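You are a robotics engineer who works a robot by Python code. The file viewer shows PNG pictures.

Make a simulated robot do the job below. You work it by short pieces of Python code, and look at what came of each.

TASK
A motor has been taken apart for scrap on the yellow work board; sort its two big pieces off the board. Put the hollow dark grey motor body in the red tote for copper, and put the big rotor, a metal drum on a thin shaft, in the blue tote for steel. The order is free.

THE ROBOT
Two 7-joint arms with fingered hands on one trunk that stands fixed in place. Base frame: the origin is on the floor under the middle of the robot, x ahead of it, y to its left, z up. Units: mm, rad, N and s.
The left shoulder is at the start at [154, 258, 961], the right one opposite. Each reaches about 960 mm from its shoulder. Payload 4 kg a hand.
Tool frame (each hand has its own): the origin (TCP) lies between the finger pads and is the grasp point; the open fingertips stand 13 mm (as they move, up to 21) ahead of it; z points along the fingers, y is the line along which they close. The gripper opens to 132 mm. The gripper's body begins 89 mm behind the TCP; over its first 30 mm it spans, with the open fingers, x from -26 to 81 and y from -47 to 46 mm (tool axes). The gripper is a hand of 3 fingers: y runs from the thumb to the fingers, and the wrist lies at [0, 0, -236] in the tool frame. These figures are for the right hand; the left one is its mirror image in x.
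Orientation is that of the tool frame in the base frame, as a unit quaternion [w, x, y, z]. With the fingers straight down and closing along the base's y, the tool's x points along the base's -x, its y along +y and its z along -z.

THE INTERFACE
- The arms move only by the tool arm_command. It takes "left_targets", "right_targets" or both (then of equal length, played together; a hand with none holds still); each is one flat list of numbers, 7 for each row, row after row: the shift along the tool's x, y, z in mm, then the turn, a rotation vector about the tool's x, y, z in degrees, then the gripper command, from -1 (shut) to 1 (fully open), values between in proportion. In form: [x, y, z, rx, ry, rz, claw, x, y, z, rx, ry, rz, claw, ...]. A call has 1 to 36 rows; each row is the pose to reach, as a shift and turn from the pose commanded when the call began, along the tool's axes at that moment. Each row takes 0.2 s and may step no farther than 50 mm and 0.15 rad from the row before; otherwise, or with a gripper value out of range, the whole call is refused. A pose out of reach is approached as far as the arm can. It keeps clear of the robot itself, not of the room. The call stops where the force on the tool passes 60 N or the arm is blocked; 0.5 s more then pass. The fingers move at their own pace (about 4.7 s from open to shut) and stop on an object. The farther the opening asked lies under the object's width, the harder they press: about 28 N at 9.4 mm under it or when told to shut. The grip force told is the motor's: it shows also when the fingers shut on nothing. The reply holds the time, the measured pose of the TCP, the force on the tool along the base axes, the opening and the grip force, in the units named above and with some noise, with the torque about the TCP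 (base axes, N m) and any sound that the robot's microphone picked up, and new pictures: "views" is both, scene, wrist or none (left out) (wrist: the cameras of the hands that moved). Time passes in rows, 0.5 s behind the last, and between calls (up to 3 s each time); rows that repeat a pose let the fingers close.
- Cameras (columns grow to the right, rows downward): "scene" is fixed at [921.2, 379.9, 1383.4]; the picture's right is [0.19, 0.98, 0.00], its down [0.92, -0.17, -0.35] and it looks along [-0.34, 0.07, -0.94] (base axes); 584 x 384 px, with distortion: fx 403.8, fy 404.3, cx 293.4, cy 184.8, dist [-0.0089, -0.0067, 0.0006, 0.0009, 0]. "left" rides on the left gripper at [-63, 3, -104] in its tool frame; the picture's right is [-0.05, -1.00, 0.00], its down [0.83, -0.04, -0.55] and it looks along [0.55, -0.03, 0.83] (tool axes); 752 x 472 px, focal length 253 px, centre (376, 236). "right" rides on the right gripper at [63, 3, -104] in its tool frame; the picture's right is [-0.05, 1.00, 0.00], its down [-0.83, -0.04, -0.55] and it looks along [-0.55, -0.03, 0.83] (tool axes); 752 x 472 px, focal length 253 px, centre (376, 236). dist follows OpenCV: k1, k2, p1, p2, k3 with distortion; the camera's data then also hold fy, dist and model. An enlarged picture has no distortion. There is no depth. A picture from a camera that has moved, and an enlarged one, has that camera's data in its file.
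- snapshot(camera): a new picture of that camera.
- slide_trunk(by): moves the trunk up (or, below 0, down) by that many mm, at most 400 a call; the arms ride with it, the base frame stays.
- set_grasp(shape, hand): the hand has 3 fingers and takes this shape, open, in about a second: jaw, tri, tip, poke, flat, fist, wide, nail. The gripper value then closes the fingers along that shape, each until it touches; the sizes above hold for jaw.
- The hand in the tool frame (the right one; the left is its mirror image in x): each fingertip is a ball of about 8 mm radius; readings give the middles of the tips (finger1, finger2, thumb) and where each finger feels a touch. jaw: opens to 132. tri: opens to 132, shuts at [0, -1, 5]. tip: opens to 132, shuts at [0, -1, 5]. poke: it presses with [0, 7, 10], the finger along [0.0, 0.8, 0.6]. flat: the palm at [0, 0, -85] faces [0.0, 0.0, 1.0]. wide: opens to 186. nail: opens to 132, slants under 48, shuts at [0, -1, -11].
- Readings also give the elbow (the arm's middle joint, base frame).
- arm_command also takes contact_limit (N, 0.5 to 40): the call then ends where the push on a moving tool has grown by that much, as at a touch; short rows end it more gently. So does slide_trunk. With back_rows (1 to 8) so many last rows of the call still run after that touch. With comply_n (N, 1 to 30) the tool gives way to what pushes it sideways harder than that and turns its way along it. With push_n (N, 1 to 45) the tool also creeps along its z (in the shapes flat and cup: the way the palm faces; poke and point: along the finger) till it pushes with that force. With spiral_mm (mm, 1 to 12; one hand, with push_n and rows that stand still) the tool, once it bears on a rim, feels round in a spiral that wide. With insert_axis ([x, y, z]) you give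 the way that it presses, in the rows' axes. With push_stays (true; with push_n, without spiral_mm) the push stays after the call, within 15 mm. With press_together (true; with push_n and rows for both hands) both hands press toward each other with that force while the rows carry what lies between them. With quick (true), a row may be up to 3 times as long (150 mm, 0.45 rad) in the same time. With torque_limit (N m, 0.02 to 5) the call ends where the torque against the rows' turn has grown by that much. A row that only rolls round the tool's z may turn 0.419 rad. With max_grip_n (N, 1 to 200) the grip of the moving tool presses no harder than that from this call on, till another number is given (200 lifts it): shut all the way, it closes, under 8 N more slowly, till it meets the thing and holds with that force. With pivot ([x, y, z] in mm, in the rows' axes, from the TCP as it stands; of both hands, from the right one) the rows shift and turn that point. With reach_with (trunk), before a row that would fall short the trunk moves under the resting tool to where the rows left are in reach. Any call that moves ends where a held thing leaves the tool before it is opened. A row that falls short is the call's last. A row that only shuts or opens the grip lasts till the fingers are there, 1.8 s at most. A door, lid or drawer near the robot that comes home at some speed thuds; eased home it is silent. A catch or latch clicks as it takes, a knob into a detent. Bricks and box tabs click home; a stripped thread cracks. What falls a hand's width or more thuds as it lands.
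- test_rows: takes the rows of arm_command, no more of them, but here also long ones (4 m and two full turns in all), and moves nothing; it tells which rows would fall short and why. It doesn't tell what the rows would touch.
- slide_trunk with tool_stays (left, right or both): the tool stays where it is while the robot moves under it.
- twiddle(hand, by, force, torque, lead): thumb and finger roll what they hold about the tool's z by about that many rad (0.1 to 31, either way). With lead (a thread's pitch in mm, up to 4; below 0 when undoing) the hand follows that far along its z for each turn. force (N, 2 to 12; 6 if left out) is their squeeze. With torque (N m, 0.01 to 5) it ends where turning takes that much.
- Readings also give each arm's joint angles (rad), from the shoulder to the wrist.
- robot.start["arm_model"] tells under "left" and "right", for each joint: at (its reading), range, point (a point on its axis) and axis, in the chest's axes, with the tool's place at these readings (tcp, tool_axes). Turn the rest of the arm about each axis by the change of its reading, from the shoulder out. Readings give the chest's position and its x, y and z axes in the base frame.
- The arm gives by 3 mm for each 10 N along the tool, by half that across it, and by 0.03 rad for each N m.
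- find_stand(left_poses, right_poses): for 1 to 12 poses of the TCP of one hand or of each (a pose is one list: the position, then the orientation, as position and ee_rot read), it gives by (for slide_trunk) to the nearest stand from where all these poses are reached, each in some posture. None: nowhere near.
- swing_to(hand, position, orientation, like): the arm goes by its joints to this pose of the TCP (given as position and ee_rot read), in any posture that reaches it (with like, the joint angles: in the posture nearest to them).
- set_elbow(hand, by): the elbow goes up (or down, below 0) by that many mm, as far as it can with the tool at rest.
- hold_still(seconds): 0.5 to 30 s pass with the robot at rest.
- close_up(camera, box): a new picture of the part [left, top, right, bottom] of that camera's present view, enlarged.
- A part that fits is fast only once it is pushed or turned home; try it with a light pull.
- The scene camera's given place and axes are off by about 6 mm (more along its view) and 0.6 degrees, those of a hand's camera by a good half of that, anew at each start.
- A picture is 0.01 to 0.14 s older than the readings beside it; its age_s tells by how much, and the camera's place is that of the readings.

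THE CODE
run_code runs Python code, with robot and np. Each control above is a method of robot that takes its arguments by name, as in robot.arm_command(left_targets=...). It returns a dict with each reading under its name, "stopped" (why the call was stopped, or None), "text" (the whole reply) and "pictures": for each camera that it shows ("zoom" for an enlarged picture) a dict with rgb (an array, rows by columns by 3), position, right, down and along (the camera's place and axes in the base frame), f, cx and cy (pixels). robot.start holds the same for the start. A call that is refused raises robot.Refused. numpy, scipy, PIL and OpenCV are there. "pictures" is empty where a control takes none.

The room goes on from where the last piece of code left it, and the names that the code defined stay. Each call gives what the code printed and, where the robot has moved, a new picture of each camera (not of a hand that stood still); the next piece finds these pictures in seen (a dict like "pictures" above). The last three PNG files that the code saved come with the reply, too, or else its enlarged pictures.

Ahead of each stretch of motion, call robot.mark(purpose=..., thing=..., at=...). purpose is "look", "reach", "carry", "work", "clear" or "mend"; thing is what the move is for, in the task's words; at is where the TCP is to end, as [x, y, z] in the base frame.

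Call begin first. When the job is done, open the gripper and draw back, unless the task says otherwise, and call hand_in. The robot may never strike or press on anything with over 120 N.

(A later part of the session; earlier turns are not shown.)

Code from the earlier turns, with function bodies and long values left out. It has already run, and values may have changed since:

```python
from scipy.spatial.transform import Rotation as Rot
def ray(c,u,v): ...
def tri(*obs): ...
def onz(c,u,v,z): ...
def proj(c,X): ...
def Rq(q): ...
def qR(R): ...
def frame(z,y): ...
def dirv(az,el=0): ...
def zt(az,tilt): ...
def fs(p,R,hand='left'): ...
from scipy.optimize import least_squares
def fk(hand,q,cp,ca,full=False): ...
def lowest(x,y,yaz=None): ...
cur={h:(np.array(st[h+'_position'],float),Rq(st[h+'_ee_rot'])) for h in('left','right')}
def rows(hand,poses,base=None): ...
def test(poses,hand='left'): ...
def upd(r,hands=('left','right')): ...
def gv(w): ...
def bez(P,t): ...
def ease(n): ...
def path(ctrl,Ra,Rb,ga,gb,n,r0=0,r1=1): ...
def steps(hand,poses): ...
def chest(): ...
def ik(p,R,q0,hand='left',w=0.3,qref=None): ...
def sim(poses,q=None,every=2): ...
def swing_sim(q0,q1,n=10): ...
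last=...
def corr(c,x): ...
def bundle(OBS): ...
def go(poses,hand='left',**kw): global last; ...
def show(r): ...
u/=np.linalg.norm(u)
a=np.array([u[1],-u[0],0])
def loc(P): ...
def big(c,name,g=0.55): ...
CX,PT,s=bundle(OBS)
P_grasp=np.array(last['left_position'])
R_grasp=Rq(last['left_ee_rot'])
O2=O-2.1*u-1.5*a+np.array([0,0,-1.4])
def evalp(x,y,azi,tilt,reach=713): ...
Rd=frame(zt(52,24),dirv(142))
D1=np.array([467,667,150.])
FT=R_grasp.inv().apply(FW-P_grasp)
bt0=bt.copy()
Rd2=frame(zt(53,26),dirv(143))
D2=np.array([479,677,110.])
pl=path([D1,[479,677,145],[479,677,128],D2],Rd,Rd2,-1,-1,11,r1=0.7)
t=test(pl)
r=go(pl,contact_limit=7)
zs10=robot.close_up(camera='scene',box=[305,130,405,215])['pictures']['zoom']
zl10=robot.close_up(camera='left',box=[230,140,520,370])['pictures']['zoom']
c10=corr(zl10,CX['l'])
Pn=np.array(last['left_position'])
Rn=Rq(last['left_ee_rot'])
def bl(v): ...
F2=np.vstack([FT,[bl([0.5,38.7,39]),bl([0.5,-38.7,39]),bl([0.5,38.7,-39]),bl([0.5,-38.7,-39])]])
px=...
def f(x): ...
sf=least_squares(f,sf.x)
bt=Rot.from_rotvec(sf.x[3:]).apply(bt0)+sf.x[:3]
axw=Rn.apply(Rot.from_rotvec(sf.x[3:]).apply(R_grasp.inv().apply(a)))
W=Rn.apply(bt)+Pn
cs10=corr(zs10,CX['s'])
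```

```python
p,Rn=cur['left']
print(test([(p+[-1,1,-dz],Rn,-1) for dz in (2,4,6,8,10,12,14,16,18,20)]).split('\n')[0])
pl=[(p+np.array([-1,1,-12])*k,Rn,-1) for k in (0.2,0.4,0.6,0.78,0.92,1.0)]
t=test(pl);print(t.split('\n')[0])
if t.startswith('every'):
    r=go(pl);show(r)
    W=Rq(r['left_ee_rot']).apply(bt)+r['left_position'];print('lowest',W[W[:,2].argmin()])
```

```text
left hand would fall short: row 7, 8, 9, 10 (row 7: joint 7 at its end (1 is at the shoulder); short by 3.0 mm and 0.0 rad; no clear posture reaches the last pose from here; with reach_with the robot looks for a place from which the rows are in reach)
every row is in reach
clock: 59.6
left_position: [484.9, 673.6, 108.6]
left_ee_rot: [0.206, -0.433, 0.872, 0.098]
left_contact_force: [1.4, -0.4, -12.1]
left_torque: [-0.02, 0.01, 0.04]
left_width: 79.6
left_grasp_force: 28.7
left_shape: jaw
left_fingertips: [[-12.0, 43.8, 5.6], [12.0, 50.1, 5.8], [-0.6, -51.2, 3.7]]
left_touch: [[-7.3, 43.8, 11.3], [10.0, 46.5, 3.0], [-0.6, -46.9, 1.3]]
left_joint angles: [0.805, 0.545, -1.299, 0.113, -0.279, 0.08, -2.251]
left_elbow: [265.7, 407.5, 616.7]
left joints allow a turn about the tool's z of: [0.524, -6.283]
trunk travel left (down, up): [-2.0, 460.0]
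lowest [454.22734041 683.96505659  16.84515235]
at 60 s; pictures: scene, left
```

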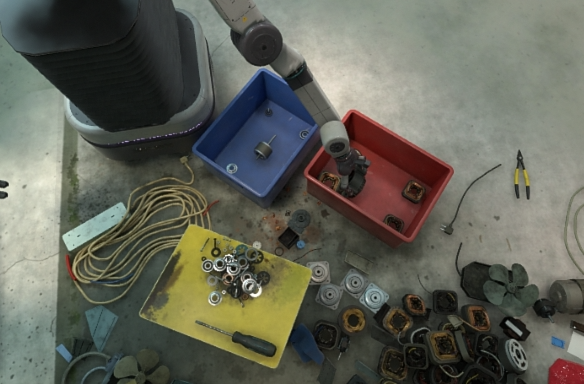

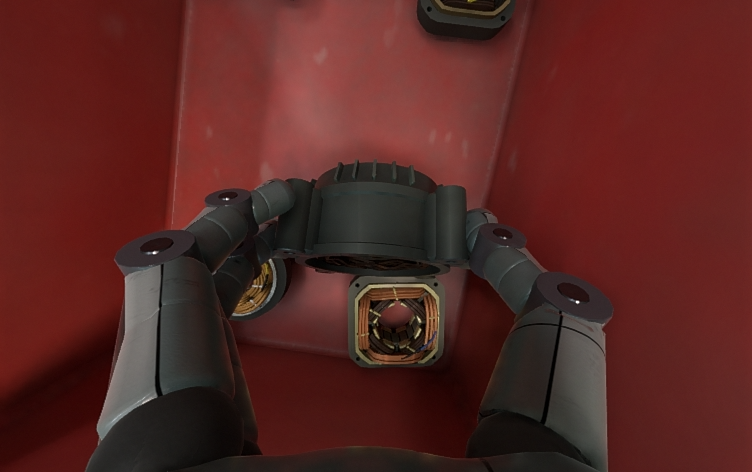

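```python
robot.mark(purpose='clear',thing='hollow dark grey motor body',at=[400,560,520])
r=go([(cur['left'][0],cur['left'][1],gv(110))]*2);show(r)
zs11=robot.close_up(camera='scene',box=[305,130,405,215])['pictures']['zoom']
```

```text
clock: 61.1
left_position: [482.0, 674.9, 106.5]
left_ee_rot: [0.203, -0.433, 0.873, 0.097]
left_contact_force: [-0.2, 0.1, 0.8]
left_mean force: [-0.13, 0.24, -3.24]
left_torque: [0.02, -0.02, 0.01]
left_width: 110.0
left_grasp_force: 0.0
left_shape: jaw
left_fingertips: [[-12.7, 63.5, 5.2], [12.1, 63.4, 4.8], [0.6, -63.3, 3.6]]
left_joint angles: [0.831, 0.545, -1.621, 0.166, 0.38, 0.026, -2.604]
left_elbow: [262.8, 408.1, 618.6]
left joints allow a turn about the tool's z of: [0.349, -6.283]
trunk travel left (down, up): [-2.0, 459.0]
at 61 s; pictures: scene, left, 134_zoom.png
```

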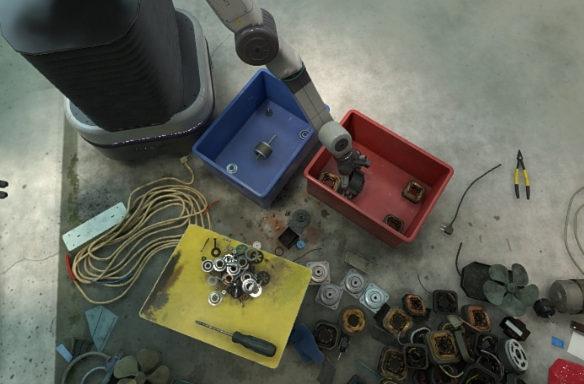

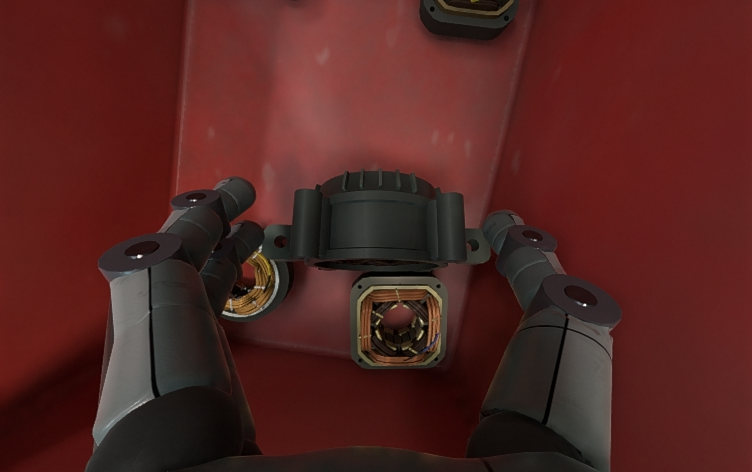

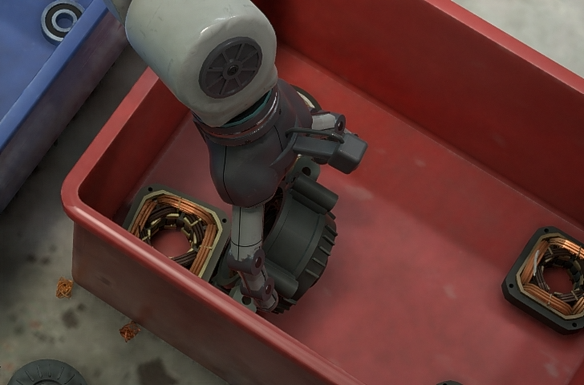

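```python
p,Rn=cur['left']
E=np.array([430,620,430.])
pl=path([p,p+[0,0,160],E],Rn,frame(zt(53,12),dirv(143)),0,0,16,r0=0.15)
pl=[(q,R,gv(110) if q[2]<200 else 1) for q,R,g in pl]
t=test(pl);print(steps('left',pl),t.split('\n')[0]);sim(pl,every=1)
if t.startswith('every'):
    robot.mark(purpose='clear',thing='hollow dark grey motor body',at=E.tolist())
    r=go(pl);show(r)
    e1=robot.close_up(camera='scene',box=[180,60,465,255])
    e2=robot.close_up(camera='scene',box=[130,215,330,375])
```

```text
(np.float64(32.6), 0.028) every row is in reach
[483. 675. 110.] [ 0.84  0.55 -1.59  0.21  0.59 -0.02 -2.84] 0.0 [268. 406. 619.]
[483. 675. 120.] [ 0.77  0.69 -1.32  0.47  0.23 -0.13 -2.71] 0.0 [249. 450. 641.]
[482. 675. 135.] [ 0.73  0.8  -1.29  0.66  0.18 -0.21 -2.67] 0.0 [236. 480. 661.]
[481. 674. 156.] [ 0.71  0.91 -1.27  0.84  0.17 -0.28 -2.64] 0.0 [225. 506. 684.]
[480. 672. 181.] [ 0.71  1.02 -1.3   1.02  0.23 -0.34 -2.66] 0.0 [220. 530. 714.]
[477. 670. 210.] [ 0.73  1.13 -1.33  1.18  0.3  -0.39 -2.69] 0.0 [216. 551. 746.]
[474. 666. 241.] [ 0.74  1.24 -1.34  1.34  0.37 -0.43 -2.72] 0.0 [211. 568. 778.]
[469. 661. 273.] [ 0.76  1.35 -1.35  1.48  0.45 -0.46 -2.76] 0.0 [206. 580. 811.]
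[463. 655. 304.] [ 0.77  1.44 -1.35  1.61  0.52 -0.49 -2.81] 0.0 [200. 589. 842.]
[456. 648. 334.] [ 0.79  1.53 -1.35  1.72  0.6  -0.51 -2.85] 0.0 [193. 594. 872.]
[450. 641. 361.] [ 0.79  1.62 -1.34  1.82  0.67 -0.53 -2.89] 0.0 [187. 597. 899.]
[444. 634. 385.] [ 0.8   1.69 -1.32  1.9   0.73 -0.54 -2.93] 0.0 [181. 597. 922.]
[438. 628. 404.] [ 0.8   1.74 -1.31  1.97  0.78 -0.55 -2.96] 0.0 [176. 596. 941.]
[434. 624. 418.] [ 0.8   1.79 -1.3   2.01  0.83 -0.56 -2.98] 0.0 [172. 594. 955.]
[431. 621. 427.] [ 0.8   1.81 -1.29  2.04  0.85 -0.56 -3.  ] 0.0 [170. 593. 964.]
[430. 620. 430.] [ 0.8   1.82 -1.29  2.05  0.86 -0.56 -3.  ] 0.0 [170. 592. 967.]
clock: 65.0
left_position: [430.8, 618.5, 431.9]
left_ee_rot: [0.092, -0.442, 0.891, 0.045]
left_contact_force: [-0.2, 0.3, -0.1]
left_torque: [0.01, -0.01, 0.0]
left_width: 131.1
left_grasp_force: 0.1
left_shape: jaw
left_fingertips: [[-11.8, 74.1, 5.4], [11.4, 74.2, 4.8], [0.0, -75.1, 4.2]]
left_joint angles: [0.845, 1.836, -1.33, 2.07, 0.859, -0.567, -3.007]
left_elbow: [164.9, 592.3, 971.0]
left joints allow a turn about the tool's z of: [0.0, -6.109]
trunk travel left (down, up): [-2.0, 459.0]
at 65 s; pictures: scene, left, 138_zoom.png, 139_zoom.png
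```

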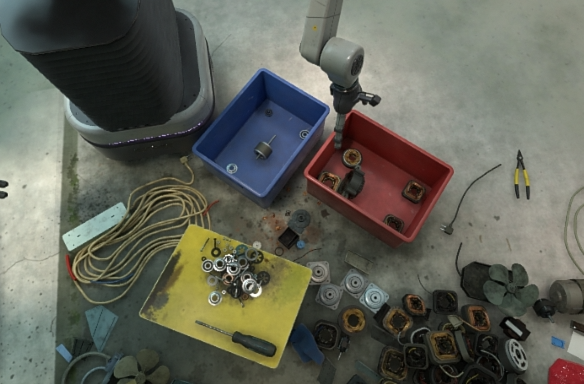

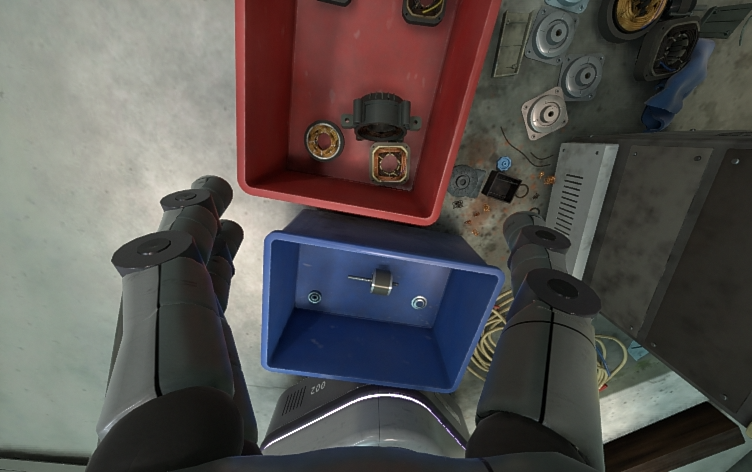

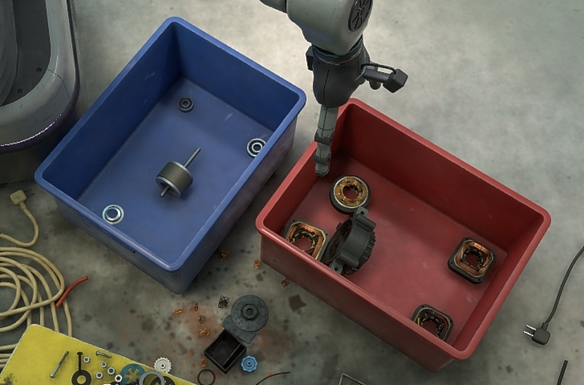

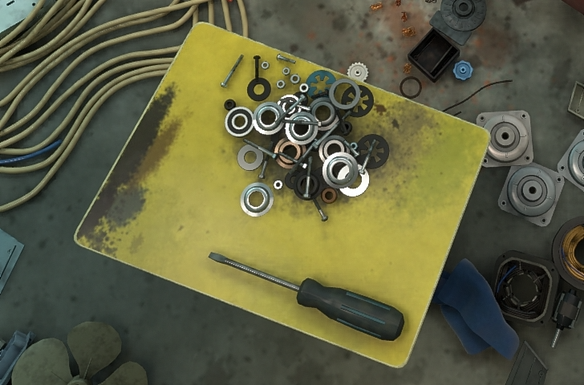

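Request:
hand_in()

```text
Handed in.
```

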